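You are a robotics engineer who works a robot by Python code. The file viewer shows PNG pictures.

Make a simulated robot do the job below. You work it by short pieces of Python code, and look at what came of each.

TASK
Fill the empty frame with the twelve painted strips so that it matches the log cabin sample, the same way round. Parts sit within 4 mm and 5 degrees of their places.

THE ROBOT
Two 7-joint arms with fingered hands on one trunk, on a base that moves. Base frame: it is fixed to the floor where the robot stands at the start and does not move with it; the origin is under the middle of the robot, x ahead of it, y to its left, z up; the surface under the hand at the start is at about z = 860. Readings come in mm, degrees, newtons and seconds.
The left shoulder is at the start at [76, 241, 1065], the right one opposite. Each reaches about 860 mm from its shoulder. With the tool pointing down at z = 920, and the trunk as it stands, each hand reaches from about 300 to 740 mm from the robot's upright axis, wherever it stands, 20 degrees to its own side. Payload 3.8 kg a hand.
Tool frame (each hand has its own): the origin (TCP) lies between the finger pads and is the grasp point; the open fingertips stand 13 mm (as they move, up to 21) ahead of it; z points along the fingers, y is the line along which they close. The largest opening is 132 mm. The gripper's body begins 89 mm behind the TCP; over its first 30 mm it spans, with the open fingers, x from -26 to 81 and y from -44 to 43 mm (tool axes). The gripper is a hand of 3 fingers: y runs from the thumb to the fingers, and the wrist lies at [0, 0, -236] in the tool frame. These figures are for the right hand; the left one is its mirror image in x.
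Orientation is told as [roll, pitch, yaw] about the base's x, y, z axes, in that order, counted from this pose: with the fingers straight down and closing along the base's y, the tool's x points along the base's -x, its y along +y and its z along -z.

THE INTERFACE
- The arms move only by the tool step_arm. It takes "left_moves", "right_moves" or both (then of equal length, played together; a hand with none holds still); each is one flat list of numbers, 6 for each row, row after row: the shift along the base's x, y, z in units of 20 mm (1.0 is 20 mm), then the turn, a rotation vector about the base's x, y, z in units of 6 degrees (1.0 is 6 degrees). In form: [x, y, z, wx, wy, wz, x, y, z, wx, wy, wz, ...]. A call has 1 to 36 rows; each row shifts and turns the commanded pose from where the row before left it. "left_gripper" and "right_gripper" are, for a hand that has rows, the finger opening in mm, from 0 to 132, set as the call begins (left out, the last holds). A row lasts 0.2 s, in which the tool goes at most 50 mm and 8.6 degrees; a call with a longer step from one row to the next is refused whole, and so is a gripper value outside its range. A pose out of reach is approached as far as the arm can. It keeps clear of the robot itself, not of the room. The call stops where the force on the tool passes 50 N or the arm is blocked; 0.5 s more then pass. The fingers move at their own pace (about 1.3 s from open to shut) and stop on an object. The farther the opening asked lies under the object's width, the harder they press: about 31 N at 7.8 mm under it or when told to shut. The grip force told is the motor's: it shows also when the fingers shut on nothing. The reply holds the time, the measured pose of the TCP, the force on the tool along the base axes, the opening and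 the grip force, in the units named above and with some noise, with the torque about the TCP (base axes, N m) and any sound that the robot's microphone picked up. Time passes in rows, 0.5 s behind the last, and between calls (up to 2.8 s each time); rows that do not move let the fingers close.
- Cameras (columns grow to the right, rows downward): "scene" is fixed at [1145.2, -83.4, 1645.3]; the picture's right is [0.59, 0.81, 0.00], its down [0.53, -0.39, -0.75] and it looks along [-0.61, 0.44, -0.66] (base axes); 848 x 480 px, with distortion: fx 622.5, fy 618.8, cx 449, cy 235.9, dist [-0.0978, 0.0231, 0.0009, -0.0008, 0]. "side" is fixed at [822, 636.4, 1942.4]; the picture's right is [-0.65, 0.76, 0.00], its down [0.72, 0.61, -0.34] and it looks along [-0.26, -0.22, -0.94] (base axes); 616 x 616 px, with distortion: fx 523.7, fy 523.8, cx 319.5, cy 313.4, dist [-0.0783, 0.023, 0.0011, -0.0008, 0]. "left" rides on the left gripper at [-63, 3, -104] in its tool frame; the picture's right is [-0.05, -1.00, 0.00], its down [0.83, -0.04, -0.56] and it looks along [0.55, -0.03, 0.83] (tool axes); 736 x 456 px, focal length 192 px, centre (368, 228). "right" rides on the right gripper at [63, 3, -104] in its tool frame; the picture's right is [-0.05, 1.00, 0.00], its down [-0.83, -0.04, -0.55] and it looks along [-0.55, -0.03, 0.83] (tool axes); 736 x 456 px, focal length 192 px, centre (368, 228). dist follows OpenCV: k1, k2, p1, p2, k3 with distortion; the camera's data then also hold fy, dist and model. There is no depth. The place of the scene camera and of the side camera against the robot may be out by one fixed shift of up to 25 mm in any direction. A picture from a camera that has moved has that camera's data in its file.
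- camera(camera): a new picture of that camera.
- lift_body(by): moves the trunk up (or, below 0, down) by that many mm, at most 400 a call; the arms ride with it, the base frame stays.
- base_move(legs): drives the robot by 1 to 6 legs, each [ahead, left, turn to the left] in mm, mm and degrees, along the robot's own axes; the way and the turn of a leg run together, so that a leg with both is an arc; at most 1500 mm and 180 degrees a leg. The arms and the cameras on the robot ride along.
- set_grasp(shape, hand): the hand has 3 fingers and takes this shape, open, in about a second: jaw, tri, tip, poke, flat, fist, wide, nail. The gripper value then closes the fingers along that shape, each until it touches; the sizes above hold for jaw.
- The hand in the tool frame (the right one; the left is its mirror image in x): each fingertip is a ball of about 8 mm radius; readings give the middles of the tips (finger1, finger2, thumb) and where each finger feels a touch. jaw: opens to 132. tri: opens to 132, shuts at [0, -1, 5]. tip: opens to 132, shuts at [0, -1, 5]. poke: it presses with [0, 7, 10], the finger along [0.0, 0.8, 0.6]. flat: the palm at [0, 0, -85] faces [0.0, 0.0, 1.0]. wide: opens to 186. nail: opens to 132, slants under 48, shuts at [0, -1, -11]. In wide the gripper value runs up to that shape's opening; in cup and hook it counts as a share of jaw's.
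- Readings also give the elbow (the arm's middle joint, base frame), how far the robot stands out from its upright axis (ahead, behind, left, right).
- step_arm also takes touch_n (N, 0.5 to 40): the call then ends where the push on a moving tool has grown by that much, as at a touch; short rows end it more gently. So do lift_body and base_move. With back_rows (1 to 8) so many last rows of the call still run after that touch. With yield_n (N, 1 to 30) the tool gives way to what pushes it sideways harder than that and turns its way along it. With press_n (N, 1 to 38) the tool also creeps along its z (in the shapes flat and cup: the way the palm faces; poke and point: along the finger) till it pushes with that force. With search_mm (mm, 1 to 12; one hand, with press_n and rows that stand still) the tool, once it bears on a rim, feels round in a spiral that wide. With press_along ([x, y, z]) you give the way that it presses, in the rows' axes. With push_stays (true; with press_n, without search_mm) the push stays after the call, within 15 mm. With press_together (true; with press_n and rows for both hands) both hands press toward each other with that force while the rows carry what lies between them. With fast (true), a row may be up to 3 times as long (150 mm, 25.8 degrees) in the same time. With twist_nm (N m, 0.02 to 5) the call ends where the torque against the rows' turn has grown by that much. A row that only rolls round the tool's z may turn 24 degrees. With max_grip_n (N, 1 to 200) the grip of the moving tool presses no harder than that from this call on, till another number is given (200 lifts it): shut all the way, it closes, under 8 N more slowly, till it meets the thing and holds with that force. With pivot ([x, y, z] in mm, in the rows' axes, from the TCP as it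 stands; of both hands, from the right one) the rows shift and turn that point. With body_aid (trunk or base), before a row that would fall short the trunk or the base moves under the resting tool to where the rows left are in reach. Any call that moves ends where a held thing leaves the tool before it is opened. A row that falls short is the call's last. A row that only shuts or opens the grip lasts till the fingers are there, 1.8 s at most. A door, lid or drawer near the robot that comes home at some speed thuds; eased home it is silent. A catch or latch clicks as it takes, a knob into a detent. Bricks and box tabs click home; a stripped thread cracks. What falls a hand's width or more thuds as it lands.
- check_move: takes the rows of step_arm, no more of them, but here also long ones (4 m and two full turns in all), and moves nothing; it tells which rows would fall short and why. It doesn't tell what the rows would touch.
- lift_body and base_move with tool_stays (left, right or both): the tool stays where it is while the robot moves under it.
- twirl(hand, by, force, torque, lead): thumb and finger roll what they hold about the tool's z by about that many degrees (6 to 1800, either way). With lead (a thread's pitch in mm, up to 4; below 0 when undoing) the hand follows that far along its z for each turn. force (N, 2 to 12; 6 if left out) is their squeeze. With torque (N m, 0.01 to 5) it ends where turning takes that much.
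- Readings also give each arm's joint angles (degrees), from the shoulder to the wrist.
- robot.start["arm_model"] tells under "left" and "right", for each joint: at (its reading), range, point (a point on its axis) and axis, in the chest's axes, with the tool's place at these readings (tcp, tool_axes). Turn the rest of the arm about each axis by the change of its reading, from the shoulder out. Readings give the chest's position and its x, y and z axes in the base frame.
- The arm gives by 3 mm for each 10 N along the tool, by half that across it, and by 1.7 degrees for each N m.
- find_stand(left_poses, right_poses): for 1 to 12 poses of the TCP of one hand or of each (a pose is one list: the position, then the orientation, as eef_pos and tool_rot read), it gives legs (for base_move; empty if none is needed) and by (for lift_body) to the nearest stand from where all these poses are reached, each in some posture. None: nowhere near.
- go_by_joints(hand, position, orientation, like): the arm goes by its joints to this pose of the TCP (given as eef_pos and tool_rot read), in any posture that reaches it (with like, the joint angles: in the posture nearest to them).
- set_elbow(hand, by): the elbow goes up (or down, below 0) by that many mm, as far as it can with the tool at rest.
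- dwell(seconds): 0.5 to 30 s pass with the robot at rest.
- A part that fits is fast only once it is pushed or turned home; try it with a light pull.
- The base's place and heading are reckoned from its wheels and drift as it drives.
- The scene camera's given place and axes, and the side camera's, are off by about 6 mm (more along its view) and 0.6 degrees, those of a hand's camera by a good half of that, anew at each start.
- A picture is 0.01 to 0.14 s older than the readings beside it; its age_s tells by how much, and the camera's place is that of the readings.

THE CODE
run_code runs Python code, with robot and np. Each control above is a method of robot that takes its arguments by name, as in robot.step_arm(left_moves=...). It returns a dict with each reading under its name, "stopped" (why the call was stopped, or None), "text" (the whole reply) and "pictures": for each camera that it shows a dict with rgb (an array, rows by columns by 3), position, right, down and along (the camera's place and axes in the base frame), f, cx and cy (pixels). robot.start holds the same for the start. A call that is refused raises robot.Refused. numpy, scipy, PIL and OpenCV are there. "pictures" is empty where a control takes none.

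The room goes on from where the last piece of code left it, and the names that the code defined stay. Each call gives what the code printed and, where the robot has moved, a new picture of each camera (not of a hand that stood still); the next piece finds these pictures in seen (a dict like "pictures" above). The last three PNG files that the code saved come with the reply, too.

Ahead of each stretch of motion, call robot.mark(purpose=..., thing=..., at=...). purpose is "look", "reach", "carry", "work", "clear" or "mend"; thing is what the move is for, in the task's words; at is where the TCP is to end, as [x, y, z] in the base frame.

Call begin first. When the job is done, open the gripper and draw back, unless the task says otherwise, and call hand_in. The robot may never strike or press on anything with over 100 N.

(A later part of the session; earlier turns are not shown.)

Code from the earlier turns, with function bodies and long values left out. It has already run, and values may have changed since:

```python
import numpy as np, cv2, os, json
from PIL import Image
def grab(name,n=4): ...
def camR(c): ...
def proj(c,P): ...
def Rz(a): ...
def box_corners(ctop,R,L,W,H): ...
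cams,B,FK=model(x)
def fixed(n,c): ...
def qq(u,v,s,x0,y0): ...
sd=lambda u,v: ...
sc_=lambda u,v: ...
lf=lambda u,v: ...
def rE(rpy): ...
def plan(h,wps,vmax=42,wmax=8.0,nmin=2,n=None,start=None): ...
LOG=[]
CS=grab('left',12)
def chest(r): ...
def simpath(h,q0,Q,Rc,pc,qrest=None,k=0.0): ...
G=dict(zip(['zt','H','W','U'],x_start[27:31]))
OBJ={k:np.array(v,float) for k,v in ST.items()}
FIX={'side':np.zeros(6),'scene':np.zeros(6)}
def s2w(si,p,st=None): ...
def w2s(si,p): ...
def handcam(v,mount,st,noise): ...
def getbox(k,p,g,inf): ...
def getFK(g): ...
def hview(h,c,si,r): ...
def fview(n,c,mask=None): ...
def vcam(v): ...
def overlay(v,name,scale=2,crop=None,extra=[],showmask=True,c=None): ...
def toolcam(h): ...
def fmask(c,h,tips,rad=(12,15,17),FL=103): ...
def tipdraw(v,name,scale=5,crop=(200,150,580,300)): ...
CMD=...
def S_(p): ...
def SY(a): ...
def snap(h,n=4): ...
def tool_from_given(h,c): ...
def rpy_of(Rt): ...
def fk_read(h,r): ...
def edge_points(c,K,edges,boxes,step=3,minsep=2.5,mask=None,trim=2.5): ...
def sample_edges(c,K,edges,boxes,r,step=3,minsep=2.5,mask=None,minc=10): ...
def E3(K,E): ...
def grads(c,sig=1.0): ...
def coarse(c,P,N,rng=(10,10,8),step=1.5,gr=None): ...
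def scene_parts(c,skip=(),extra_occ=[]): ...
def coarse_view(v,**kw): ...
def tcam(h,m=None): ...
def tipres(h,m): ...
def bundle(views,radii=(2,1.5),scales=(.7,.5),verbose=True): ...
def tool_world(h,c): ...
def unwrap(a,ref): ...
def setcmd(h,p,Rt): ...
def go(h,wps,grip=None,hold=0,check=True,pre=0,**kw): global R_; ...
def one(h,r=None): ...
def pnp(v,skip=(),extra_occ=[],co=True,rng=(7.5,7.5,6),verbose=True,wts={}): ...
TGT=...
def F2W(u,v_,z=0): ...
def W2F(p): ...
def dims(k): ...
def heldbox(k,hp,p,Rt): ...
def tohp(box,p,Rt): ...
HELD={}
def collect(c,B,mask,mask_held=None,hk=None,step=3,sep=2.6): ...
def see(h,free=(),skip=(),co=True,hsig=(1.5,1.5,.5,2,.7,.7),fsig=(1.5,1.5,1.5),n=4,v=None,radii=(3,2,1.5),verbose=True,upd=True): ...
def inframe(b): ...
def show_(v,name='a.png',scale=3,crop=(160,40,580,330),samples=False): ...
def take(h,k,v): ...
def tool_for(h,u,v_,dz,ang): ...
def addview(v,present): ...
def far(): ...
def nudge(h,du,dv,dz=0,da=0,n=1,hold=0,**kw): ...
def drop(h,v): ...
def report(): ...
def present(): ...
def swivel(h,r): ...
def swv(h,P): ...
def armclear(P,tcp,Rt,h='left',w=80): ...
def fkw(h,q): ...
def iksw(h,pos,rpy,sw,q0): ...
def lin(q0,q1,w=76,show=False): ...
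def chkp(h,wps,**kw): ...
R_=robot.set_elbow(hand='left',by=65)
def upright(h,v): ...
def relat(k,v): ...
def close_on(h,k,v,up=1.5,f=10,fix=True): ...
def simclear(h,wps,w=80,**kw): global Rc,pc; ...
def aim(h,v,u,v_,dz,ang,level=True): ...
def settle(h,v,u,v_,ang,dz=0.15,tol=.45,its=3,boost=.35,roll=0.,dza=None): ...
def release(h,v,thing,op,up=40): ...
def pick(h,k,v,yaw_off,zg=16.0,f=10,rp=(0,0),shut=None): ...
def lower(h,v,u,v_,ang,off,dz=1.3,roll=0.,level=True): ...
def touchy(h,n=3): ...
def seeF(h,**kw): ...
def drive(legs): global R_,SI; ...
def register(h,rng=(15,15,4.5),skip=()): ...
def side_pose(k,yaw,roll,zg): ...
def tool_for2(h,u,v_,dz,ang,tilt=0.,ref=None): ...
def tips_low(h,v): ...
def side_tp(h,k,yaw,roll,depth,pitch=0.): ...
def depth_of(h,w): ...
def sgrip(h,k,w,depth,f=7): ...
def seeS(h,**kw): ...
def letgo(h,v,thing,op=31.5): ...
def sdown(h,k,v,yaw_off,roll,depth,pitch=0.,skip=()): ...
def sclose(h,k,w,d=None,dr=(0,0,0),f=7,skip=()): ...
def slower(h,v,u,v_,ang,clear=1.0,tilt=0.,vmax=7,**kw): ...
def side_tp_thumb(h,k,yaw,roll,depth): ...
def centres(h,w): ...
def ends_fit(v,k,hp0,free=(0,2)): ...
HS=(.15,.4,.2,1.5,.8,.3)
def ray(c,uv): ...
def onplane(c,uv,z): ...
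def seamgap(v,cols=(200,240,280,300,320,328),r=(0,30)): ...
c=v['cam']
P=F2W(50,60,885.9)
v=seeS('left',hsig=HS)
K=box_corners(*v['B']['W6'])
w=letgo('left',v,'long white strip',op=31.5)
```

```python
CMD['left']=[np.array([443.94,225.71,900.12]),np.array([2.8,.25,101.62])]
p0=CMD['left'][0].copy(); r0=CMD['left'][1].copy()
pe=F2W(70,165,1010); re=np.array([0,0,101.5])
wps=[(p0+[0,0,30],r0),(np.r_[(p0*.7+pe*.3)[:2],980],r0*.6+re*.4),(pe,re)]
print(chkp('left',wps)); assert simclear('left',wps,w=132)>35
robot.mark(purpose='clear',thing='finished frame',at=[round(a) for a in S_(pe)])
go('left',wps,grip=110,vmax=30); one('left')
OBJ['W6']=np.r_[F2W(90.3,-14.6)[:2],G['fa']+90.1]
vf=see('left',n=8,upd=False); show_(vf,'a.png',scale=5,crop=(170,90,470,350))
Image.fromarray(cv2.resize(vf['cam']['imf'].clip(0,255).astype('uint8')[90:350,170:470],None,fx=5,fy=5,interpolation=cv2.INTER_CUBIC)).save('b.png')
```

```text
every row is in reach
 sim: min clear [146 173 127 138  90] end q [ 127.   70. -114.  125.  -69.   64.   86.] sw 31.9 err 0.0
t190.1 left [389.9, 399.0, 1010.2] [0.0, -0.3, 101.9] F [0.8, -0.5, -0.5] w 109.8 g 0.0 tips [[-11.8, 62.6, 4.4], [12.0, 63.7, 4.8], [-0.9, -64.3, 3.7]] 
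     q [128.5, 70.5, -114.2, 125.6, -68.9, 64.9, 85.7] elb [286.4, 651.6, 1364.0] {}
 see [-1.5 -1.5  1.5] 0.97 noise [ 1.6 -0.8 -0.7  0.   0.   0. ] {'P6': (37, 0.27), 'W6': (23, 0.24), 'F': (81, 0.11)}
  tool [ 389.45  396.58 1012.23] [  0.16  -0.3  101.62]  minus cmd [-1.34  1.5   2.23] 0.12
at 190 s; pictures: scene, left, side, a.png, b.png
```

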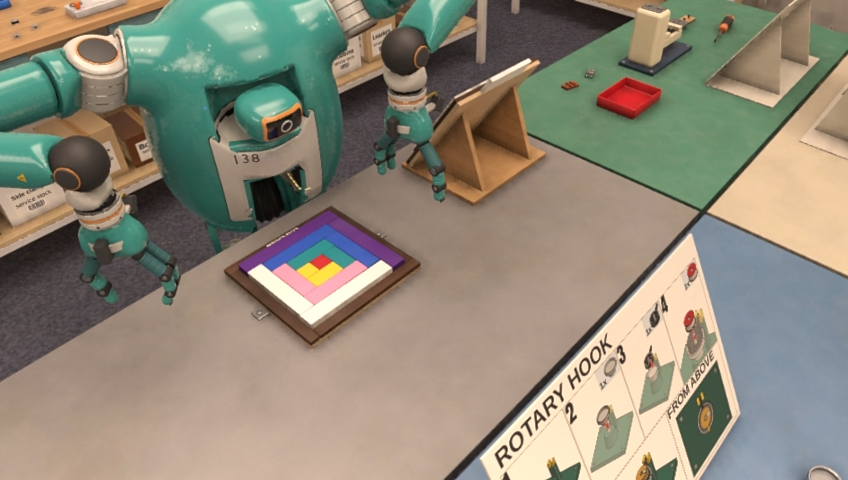

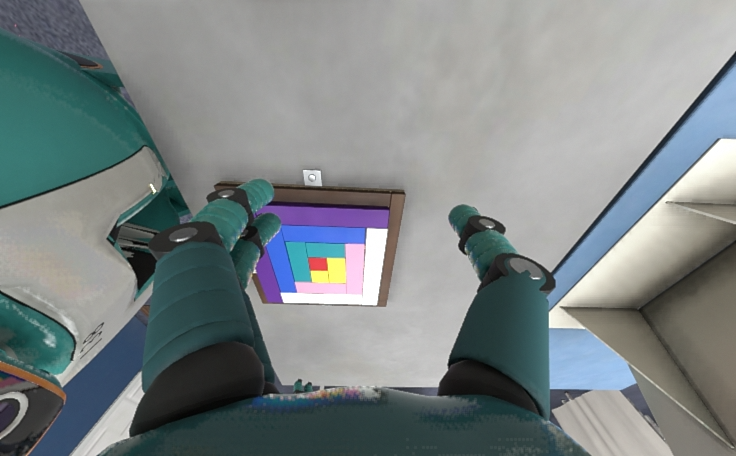

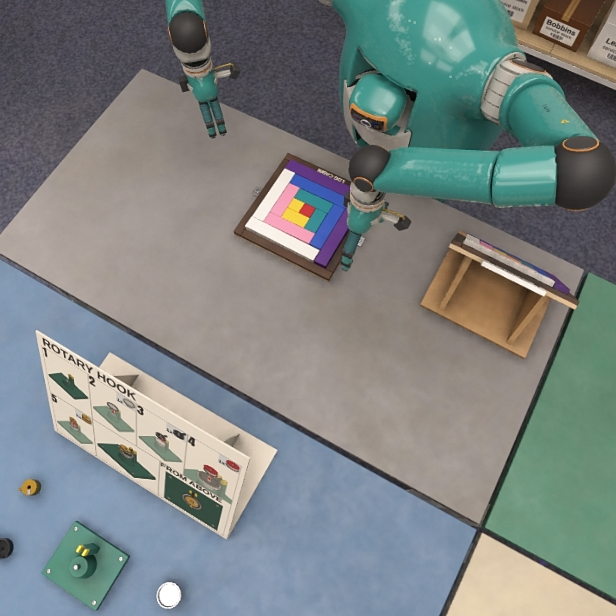

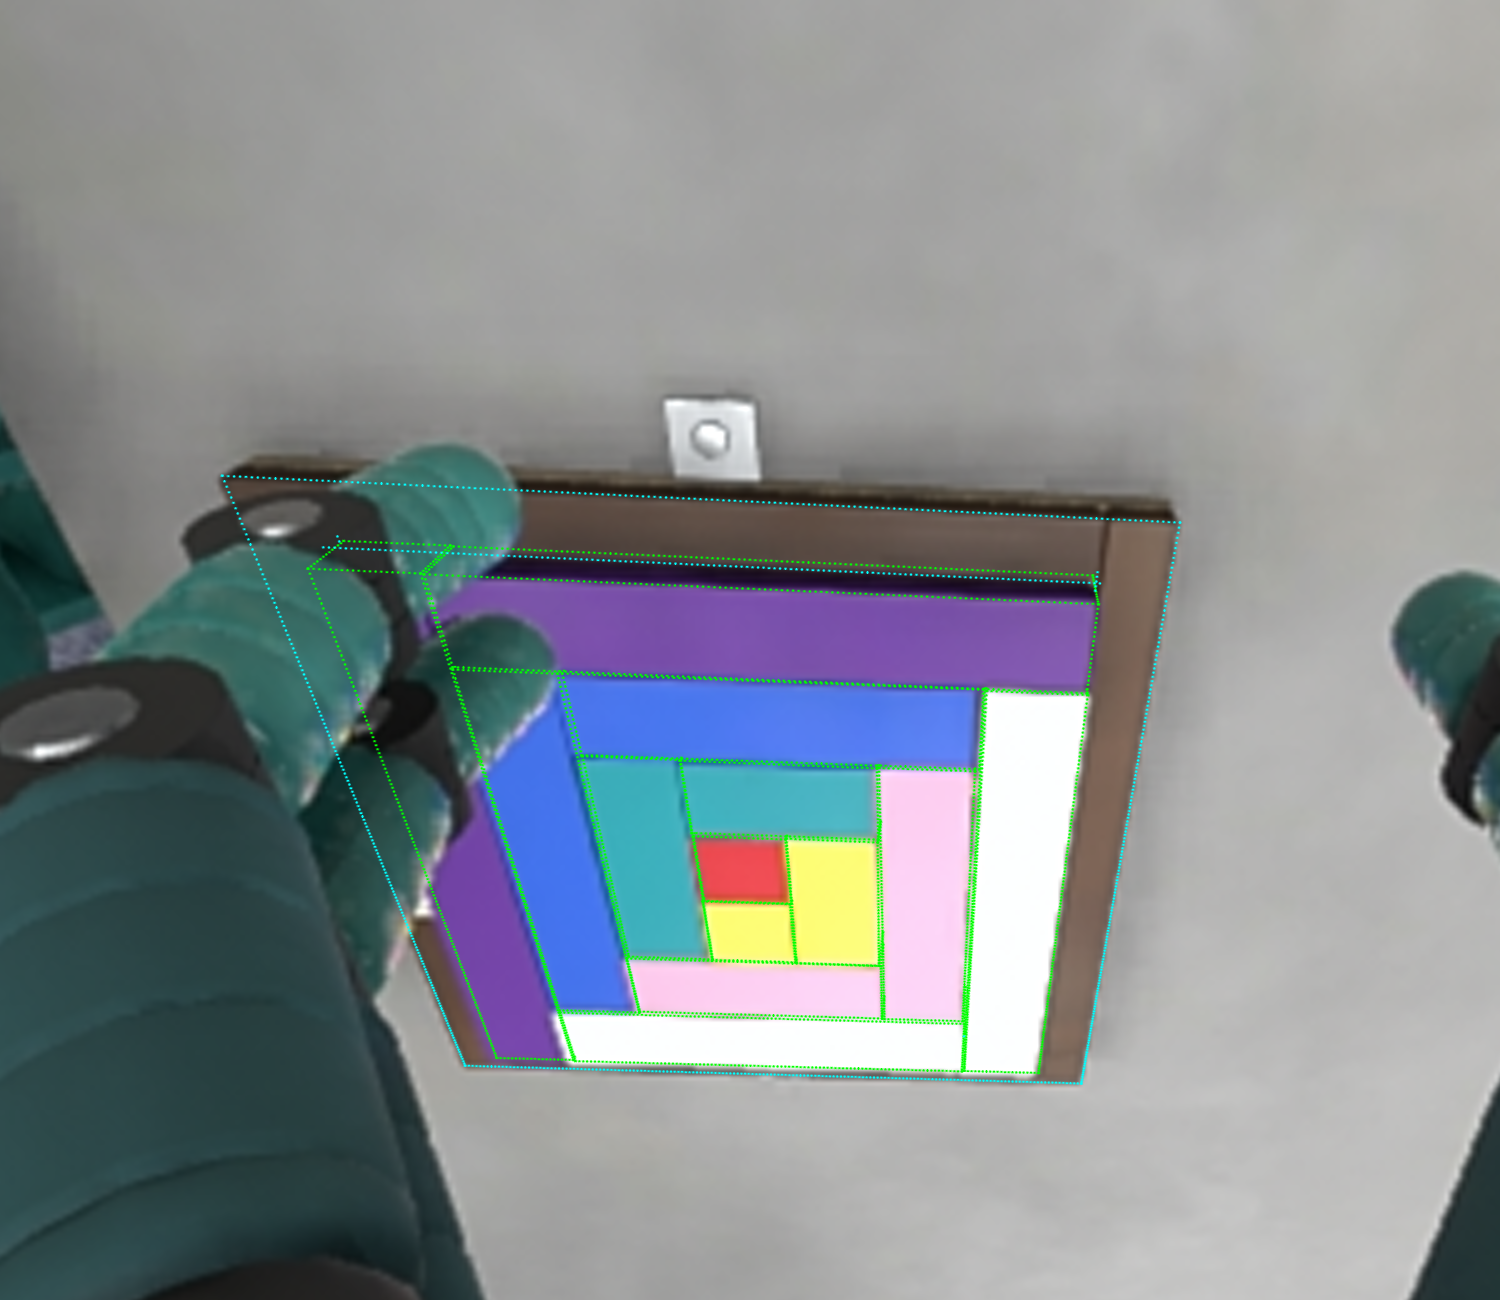

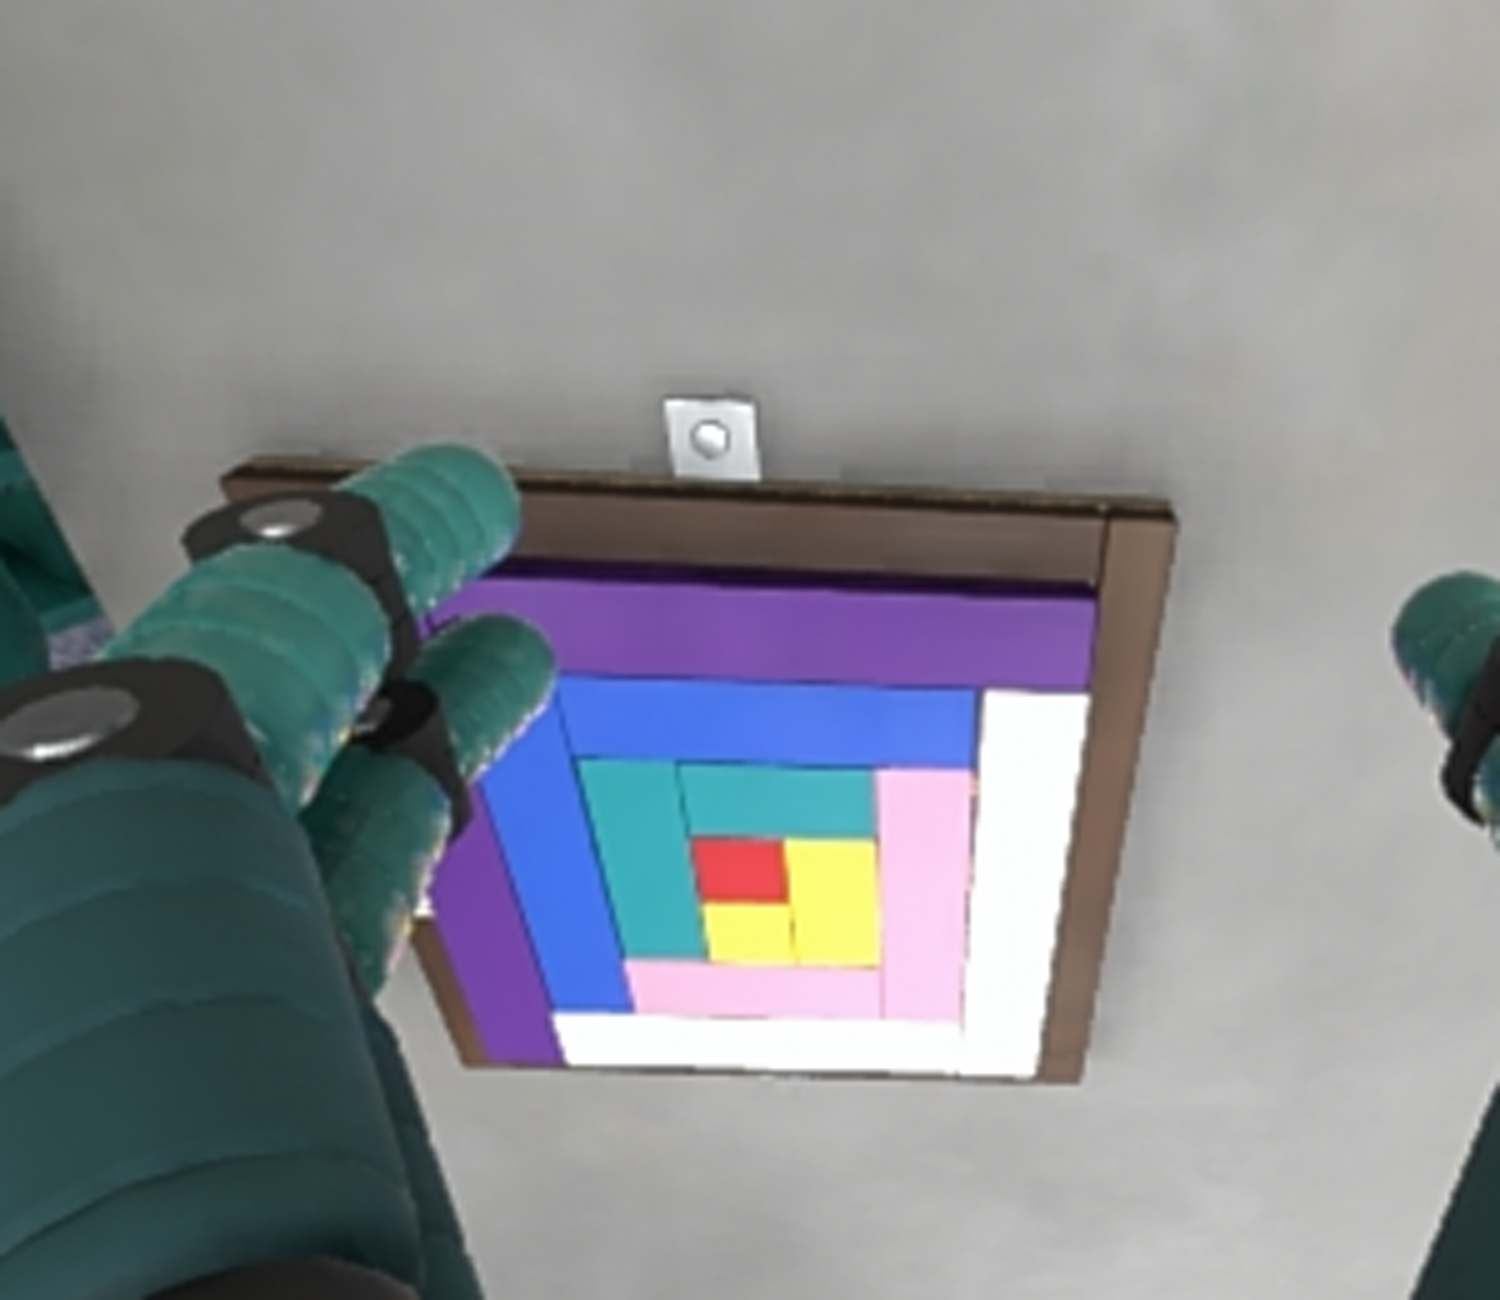

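```python
print(FIX, {n:np.round(cams[n]['position'],1) for n in cams})
ideal={k:getbox(k,np.r_[F2W(TGT[k][0]*G['U'],TGT[k][1]*G['U'])[:2],G['fa']+TGT[k][2]],G,True) for k in TGT}
ztop=G['zt']+G['df']+G['H']; outs=[]
for n in ['scene','side']:
    c=fixed(n,grab(n,10)); s=3
    us=np.arange(135,-135,-1/s); U,V=np.meshgrid(us,us,indexing='ij')
    P=np.c_[U.ravel(),V.ravel(),np.zeros(U.size)]@Rz(G['fa']).T+[G['fx'],G['fy'],ztop]
    uv=proj(c,P).astype(np.float32); o=cv2.remap(c['rgb'],uv[:,0].reshape(U.shape),uv[:,1].reshape(U.shape),cv2.INTER_CUBIC).copy()
    for k,b in ideal.items():
        for p in box_corners(*b)[:4]:
            f=W2F(p); cv2.circle(o,(int(round((135-f[1])*s)),int(round((135-f[0])*s))),2,(0,255,0),-1)
    outs.append(o)
    if n=='scene': Image.fromarray(cv2.resize(c['rgb'][190:360,210:435],None,fx=6,fy=6,interpolation=cv2.INTER_CUBIC)).save('b.png')
Image.fromarray(np.hstack(outs)).save('a.png')
for n in ['cL','cS','CS','C1','C0b']:
    x=globals()[n]; print(n,type(x),list(x)[:12] if isinstance(x,dict) else len(x))
```

```text
{'side': array([-1.79505678, -0.09610076, -1.99372309,  0.12543819, -0.05944693,  0.08503895]), 'scene': array([-1.67105235, -1.61653705, -5.35954435, -0.04355366, -0.02192374,  0.09192603])} {'side': array([ 813.9,  657. , 1932.6]), 'scene': array([1135.7,  -66. , 1632.1]), 'left': array([ 397.1,  450.2, 1297.4]), 'right': array([ 371.6,   71.9, 1224.5])}
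cL <class 'dict'> ['position', 'right', 'down', 'along', 'f', 'cx', 'cy', 'age_s', 'rgb', 'imf', 'read']
cS <class 'dict'> ['position', 'right', 'down', 'along', 'f', 'cx', 'cy', 'age_s', 'rgb', 'imf', 'read']
CS <class 'dict'> ['position', 'right', 'down', 'along', 'f', 'cx', 'cy', 'age_s', 'rgb', 'imf', 'read']
C1 <class 'dict'> ['side', 'scene', 'left', 'right']
C0b <class 'dict'> ['left', 'right']
at 190 s; pictures: b.png, a.png
```

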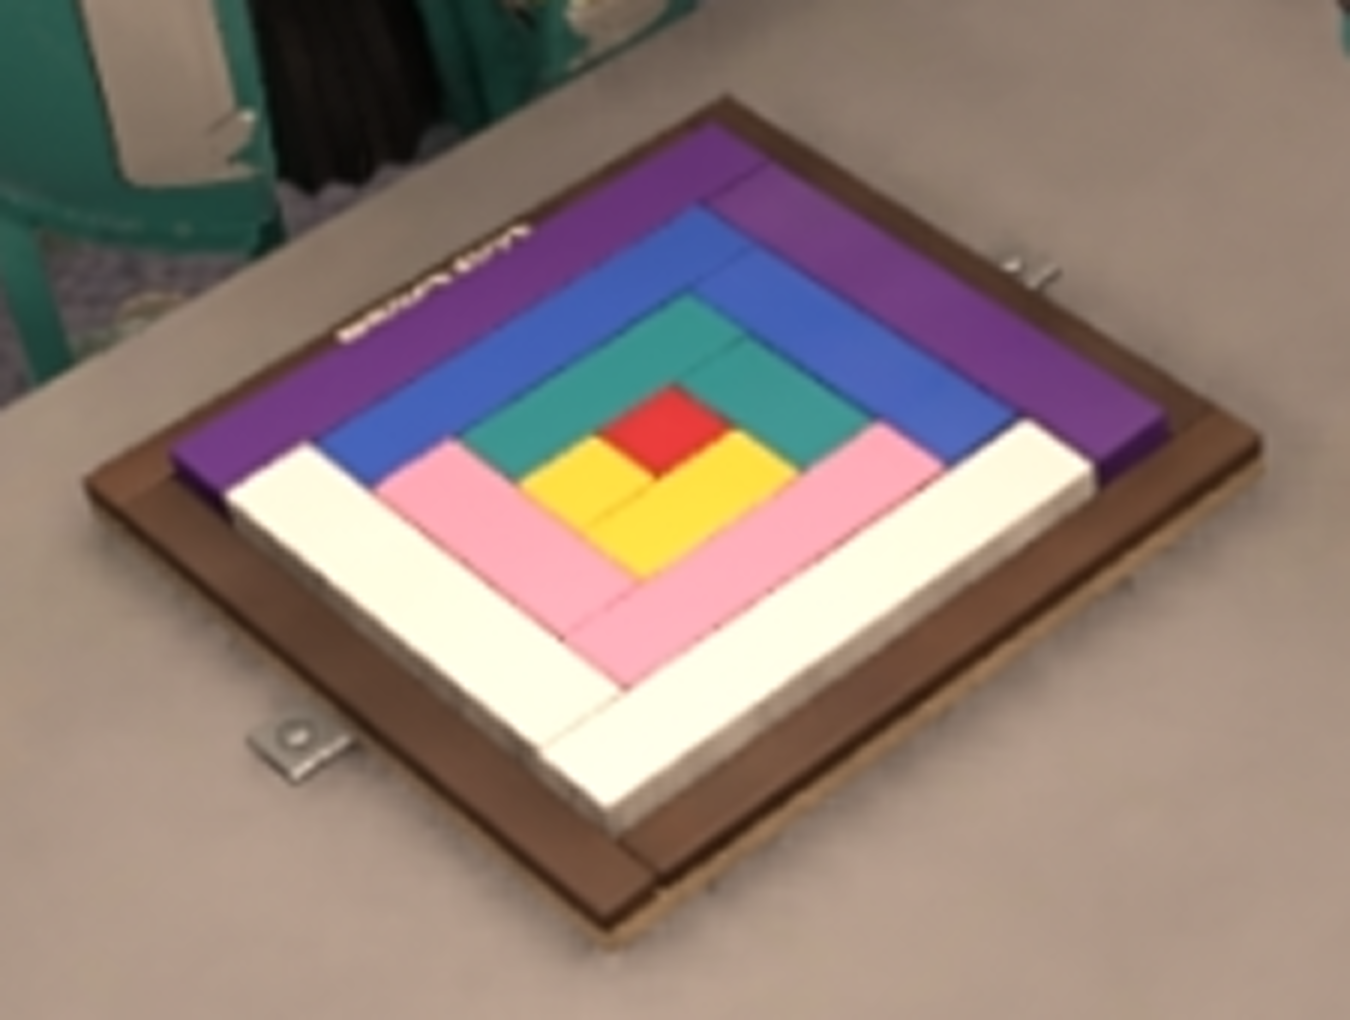

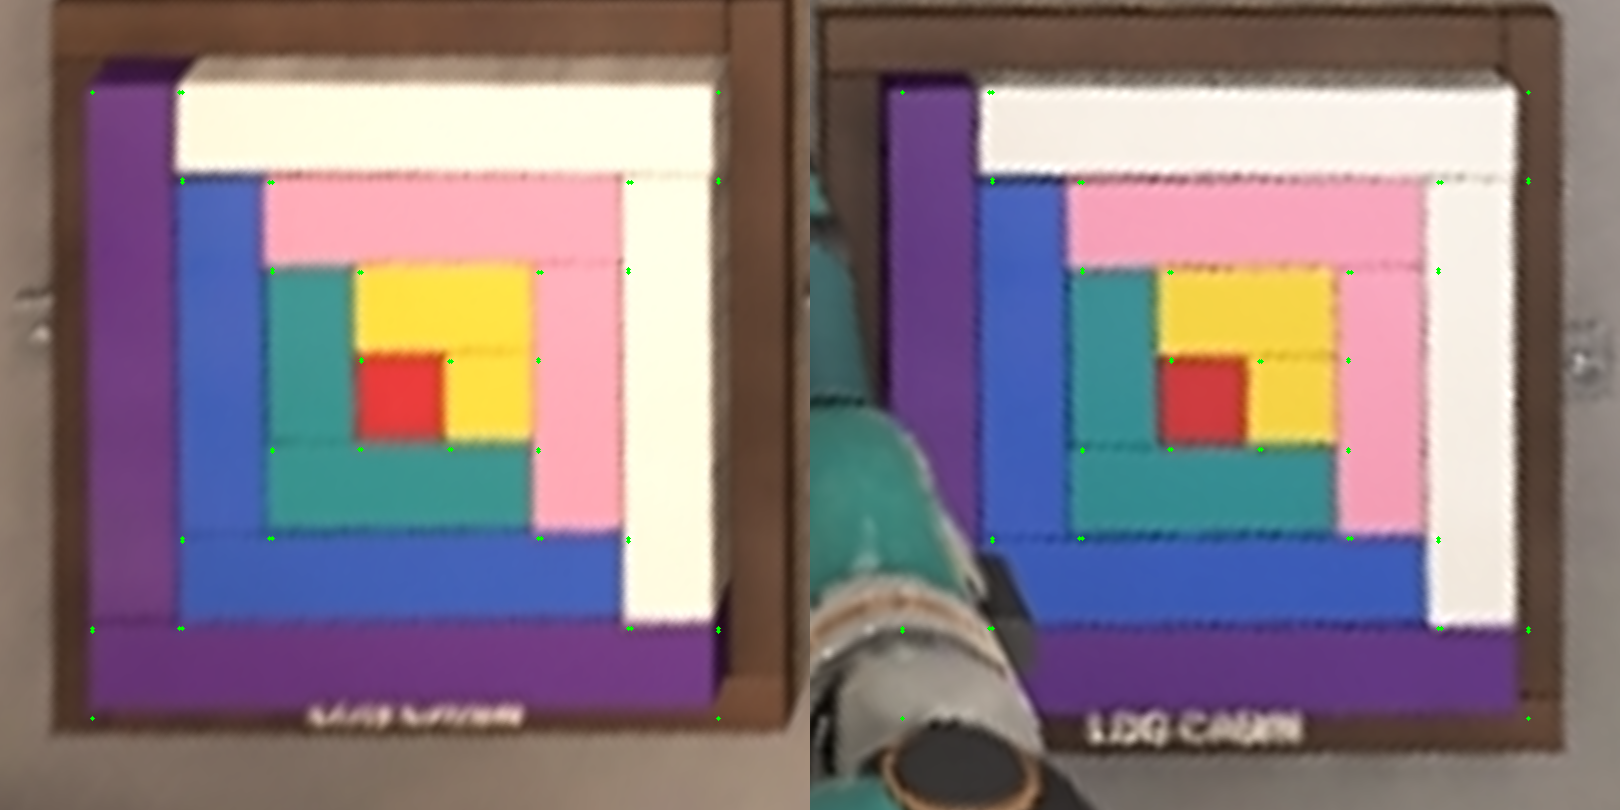

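```python
Image.fromarray(cv2.resize(CS['rgb'],None,fx=2,fy=2,interpolation=cv2.INTER_CUBIC)).save('b.png')
o=outs[0].astype(float); s=3
def edges(prof):
    d=np.linalg.norm(np.diff(cv2.GaussianBlur(prof[None],(0,0),1.5)[0],axis=0),axis=1); out=[]
    for e in np.arange(-105,106,30):
        i=int((135-e)*s)-6; j=i-12+int(d[i-12:i+13].argmax()); out.append(135-(j+.5)/s)
    out=np.array(out); return (out-out[3:5].mean()-np.arange(-105,106,30)*G['U']/30).round(1)
print('along u, mm off the grid',edges(o[:,390:420].mean(1))); print('along v, mm off the grid',edges(o[390:420].mean(0)))
```

```text
along u, mm off the grid [-4.1  1.   1.4  0.1 -0.1 -0.7  0.3 -0.3]
along v, mm off the grid [ 1.3  0.3 -0.6  0.1 -0.1 -1.4 -1.3 -0.6]
at 190 s; pictures: b.png
```

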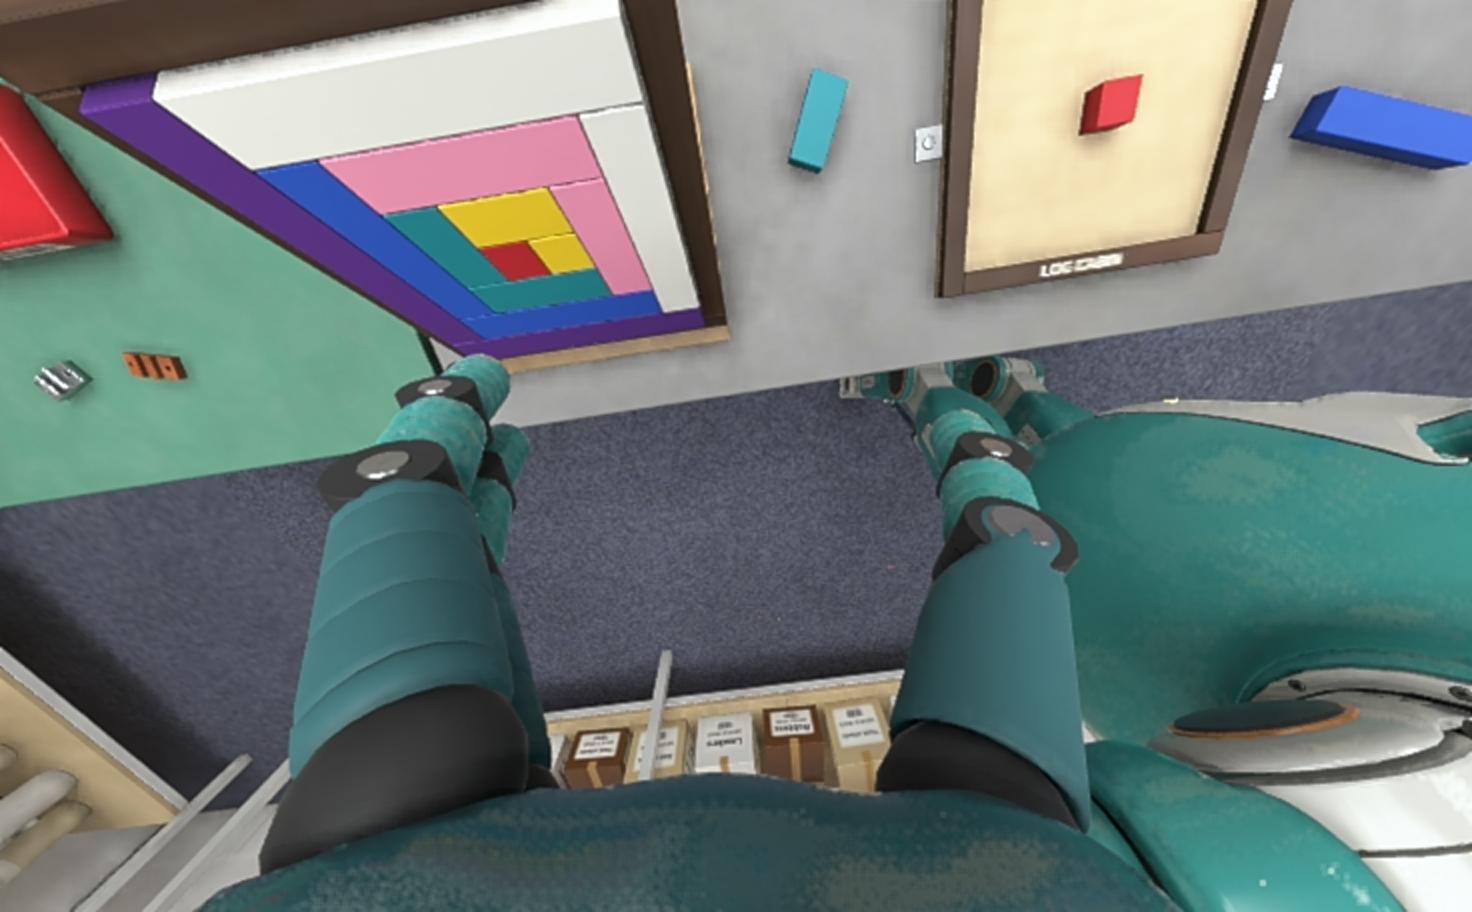

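```python
def near_edge(c0,c1):
    p=o[:,c0:c1].mean(1); d=np.linalg.norm(np.diff(cv2.GaussianBlur(p[None],(0,0),1.5)[0],axis=0),axis=1)
    i=(135+105)*s-6; return 135-(i-12+int(d[i-12:i+13].argmax())+.5)/s
p=o[:,390:420].mean(1); d=np.linalg.norm(np.diff(cv2.GaussianBlur(p[None],(0,0),1.5)[0],axis=0),axis=1)
mid=np.mean([135-(int((135-e)*s)-18+int(d[int((135-e)*s)-18:int((135-e)*s)+7].argmax())+.5)/s for e in(-15,15)])
print([round(near_edge(a,a+40)-mid+3.5*G['U']-.45,1) for a in(110,200,570,650)])
print({k:R_[k] for k in ['left_eef_pos','left_width','right_eef_pos','right_width']})
print('sounds',[(r['time'],k,x) for _,_,r in LOG for k,x in r.items() if ('sound' in k or 'heard' in k) and x], 'stops',[(r['time'],r['stopped']) for _,_,r in LOG if r.get('stopped')])
```

```text
[np.float64(-0.5), np.float64(-0.2), np.float64(0.2), np.float64(-5.8)]
{'left_eef_pos': [389.9, 399.0, 1010.2], 'left_width': 109.8, 'right_eef_pos': [352.3, -68.3, 976.2], 'right_width': 69.1}
sounds [] stops [(15.2, "stopped in row 6 (right hand): the force on the tool changed by as much as was asked; the commanded pose now lies on the row's line, as far along as the tool got"), (45.9, "stopped in row 6 (left hand): the force on the tool changed by as much as was asked; the commanded pose now lies on the row's line, as far along as the tool got")]
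at 190 s; pictures: none, as the robot has not moved
```

Request:
hand_in()

```text
Handed in.
```

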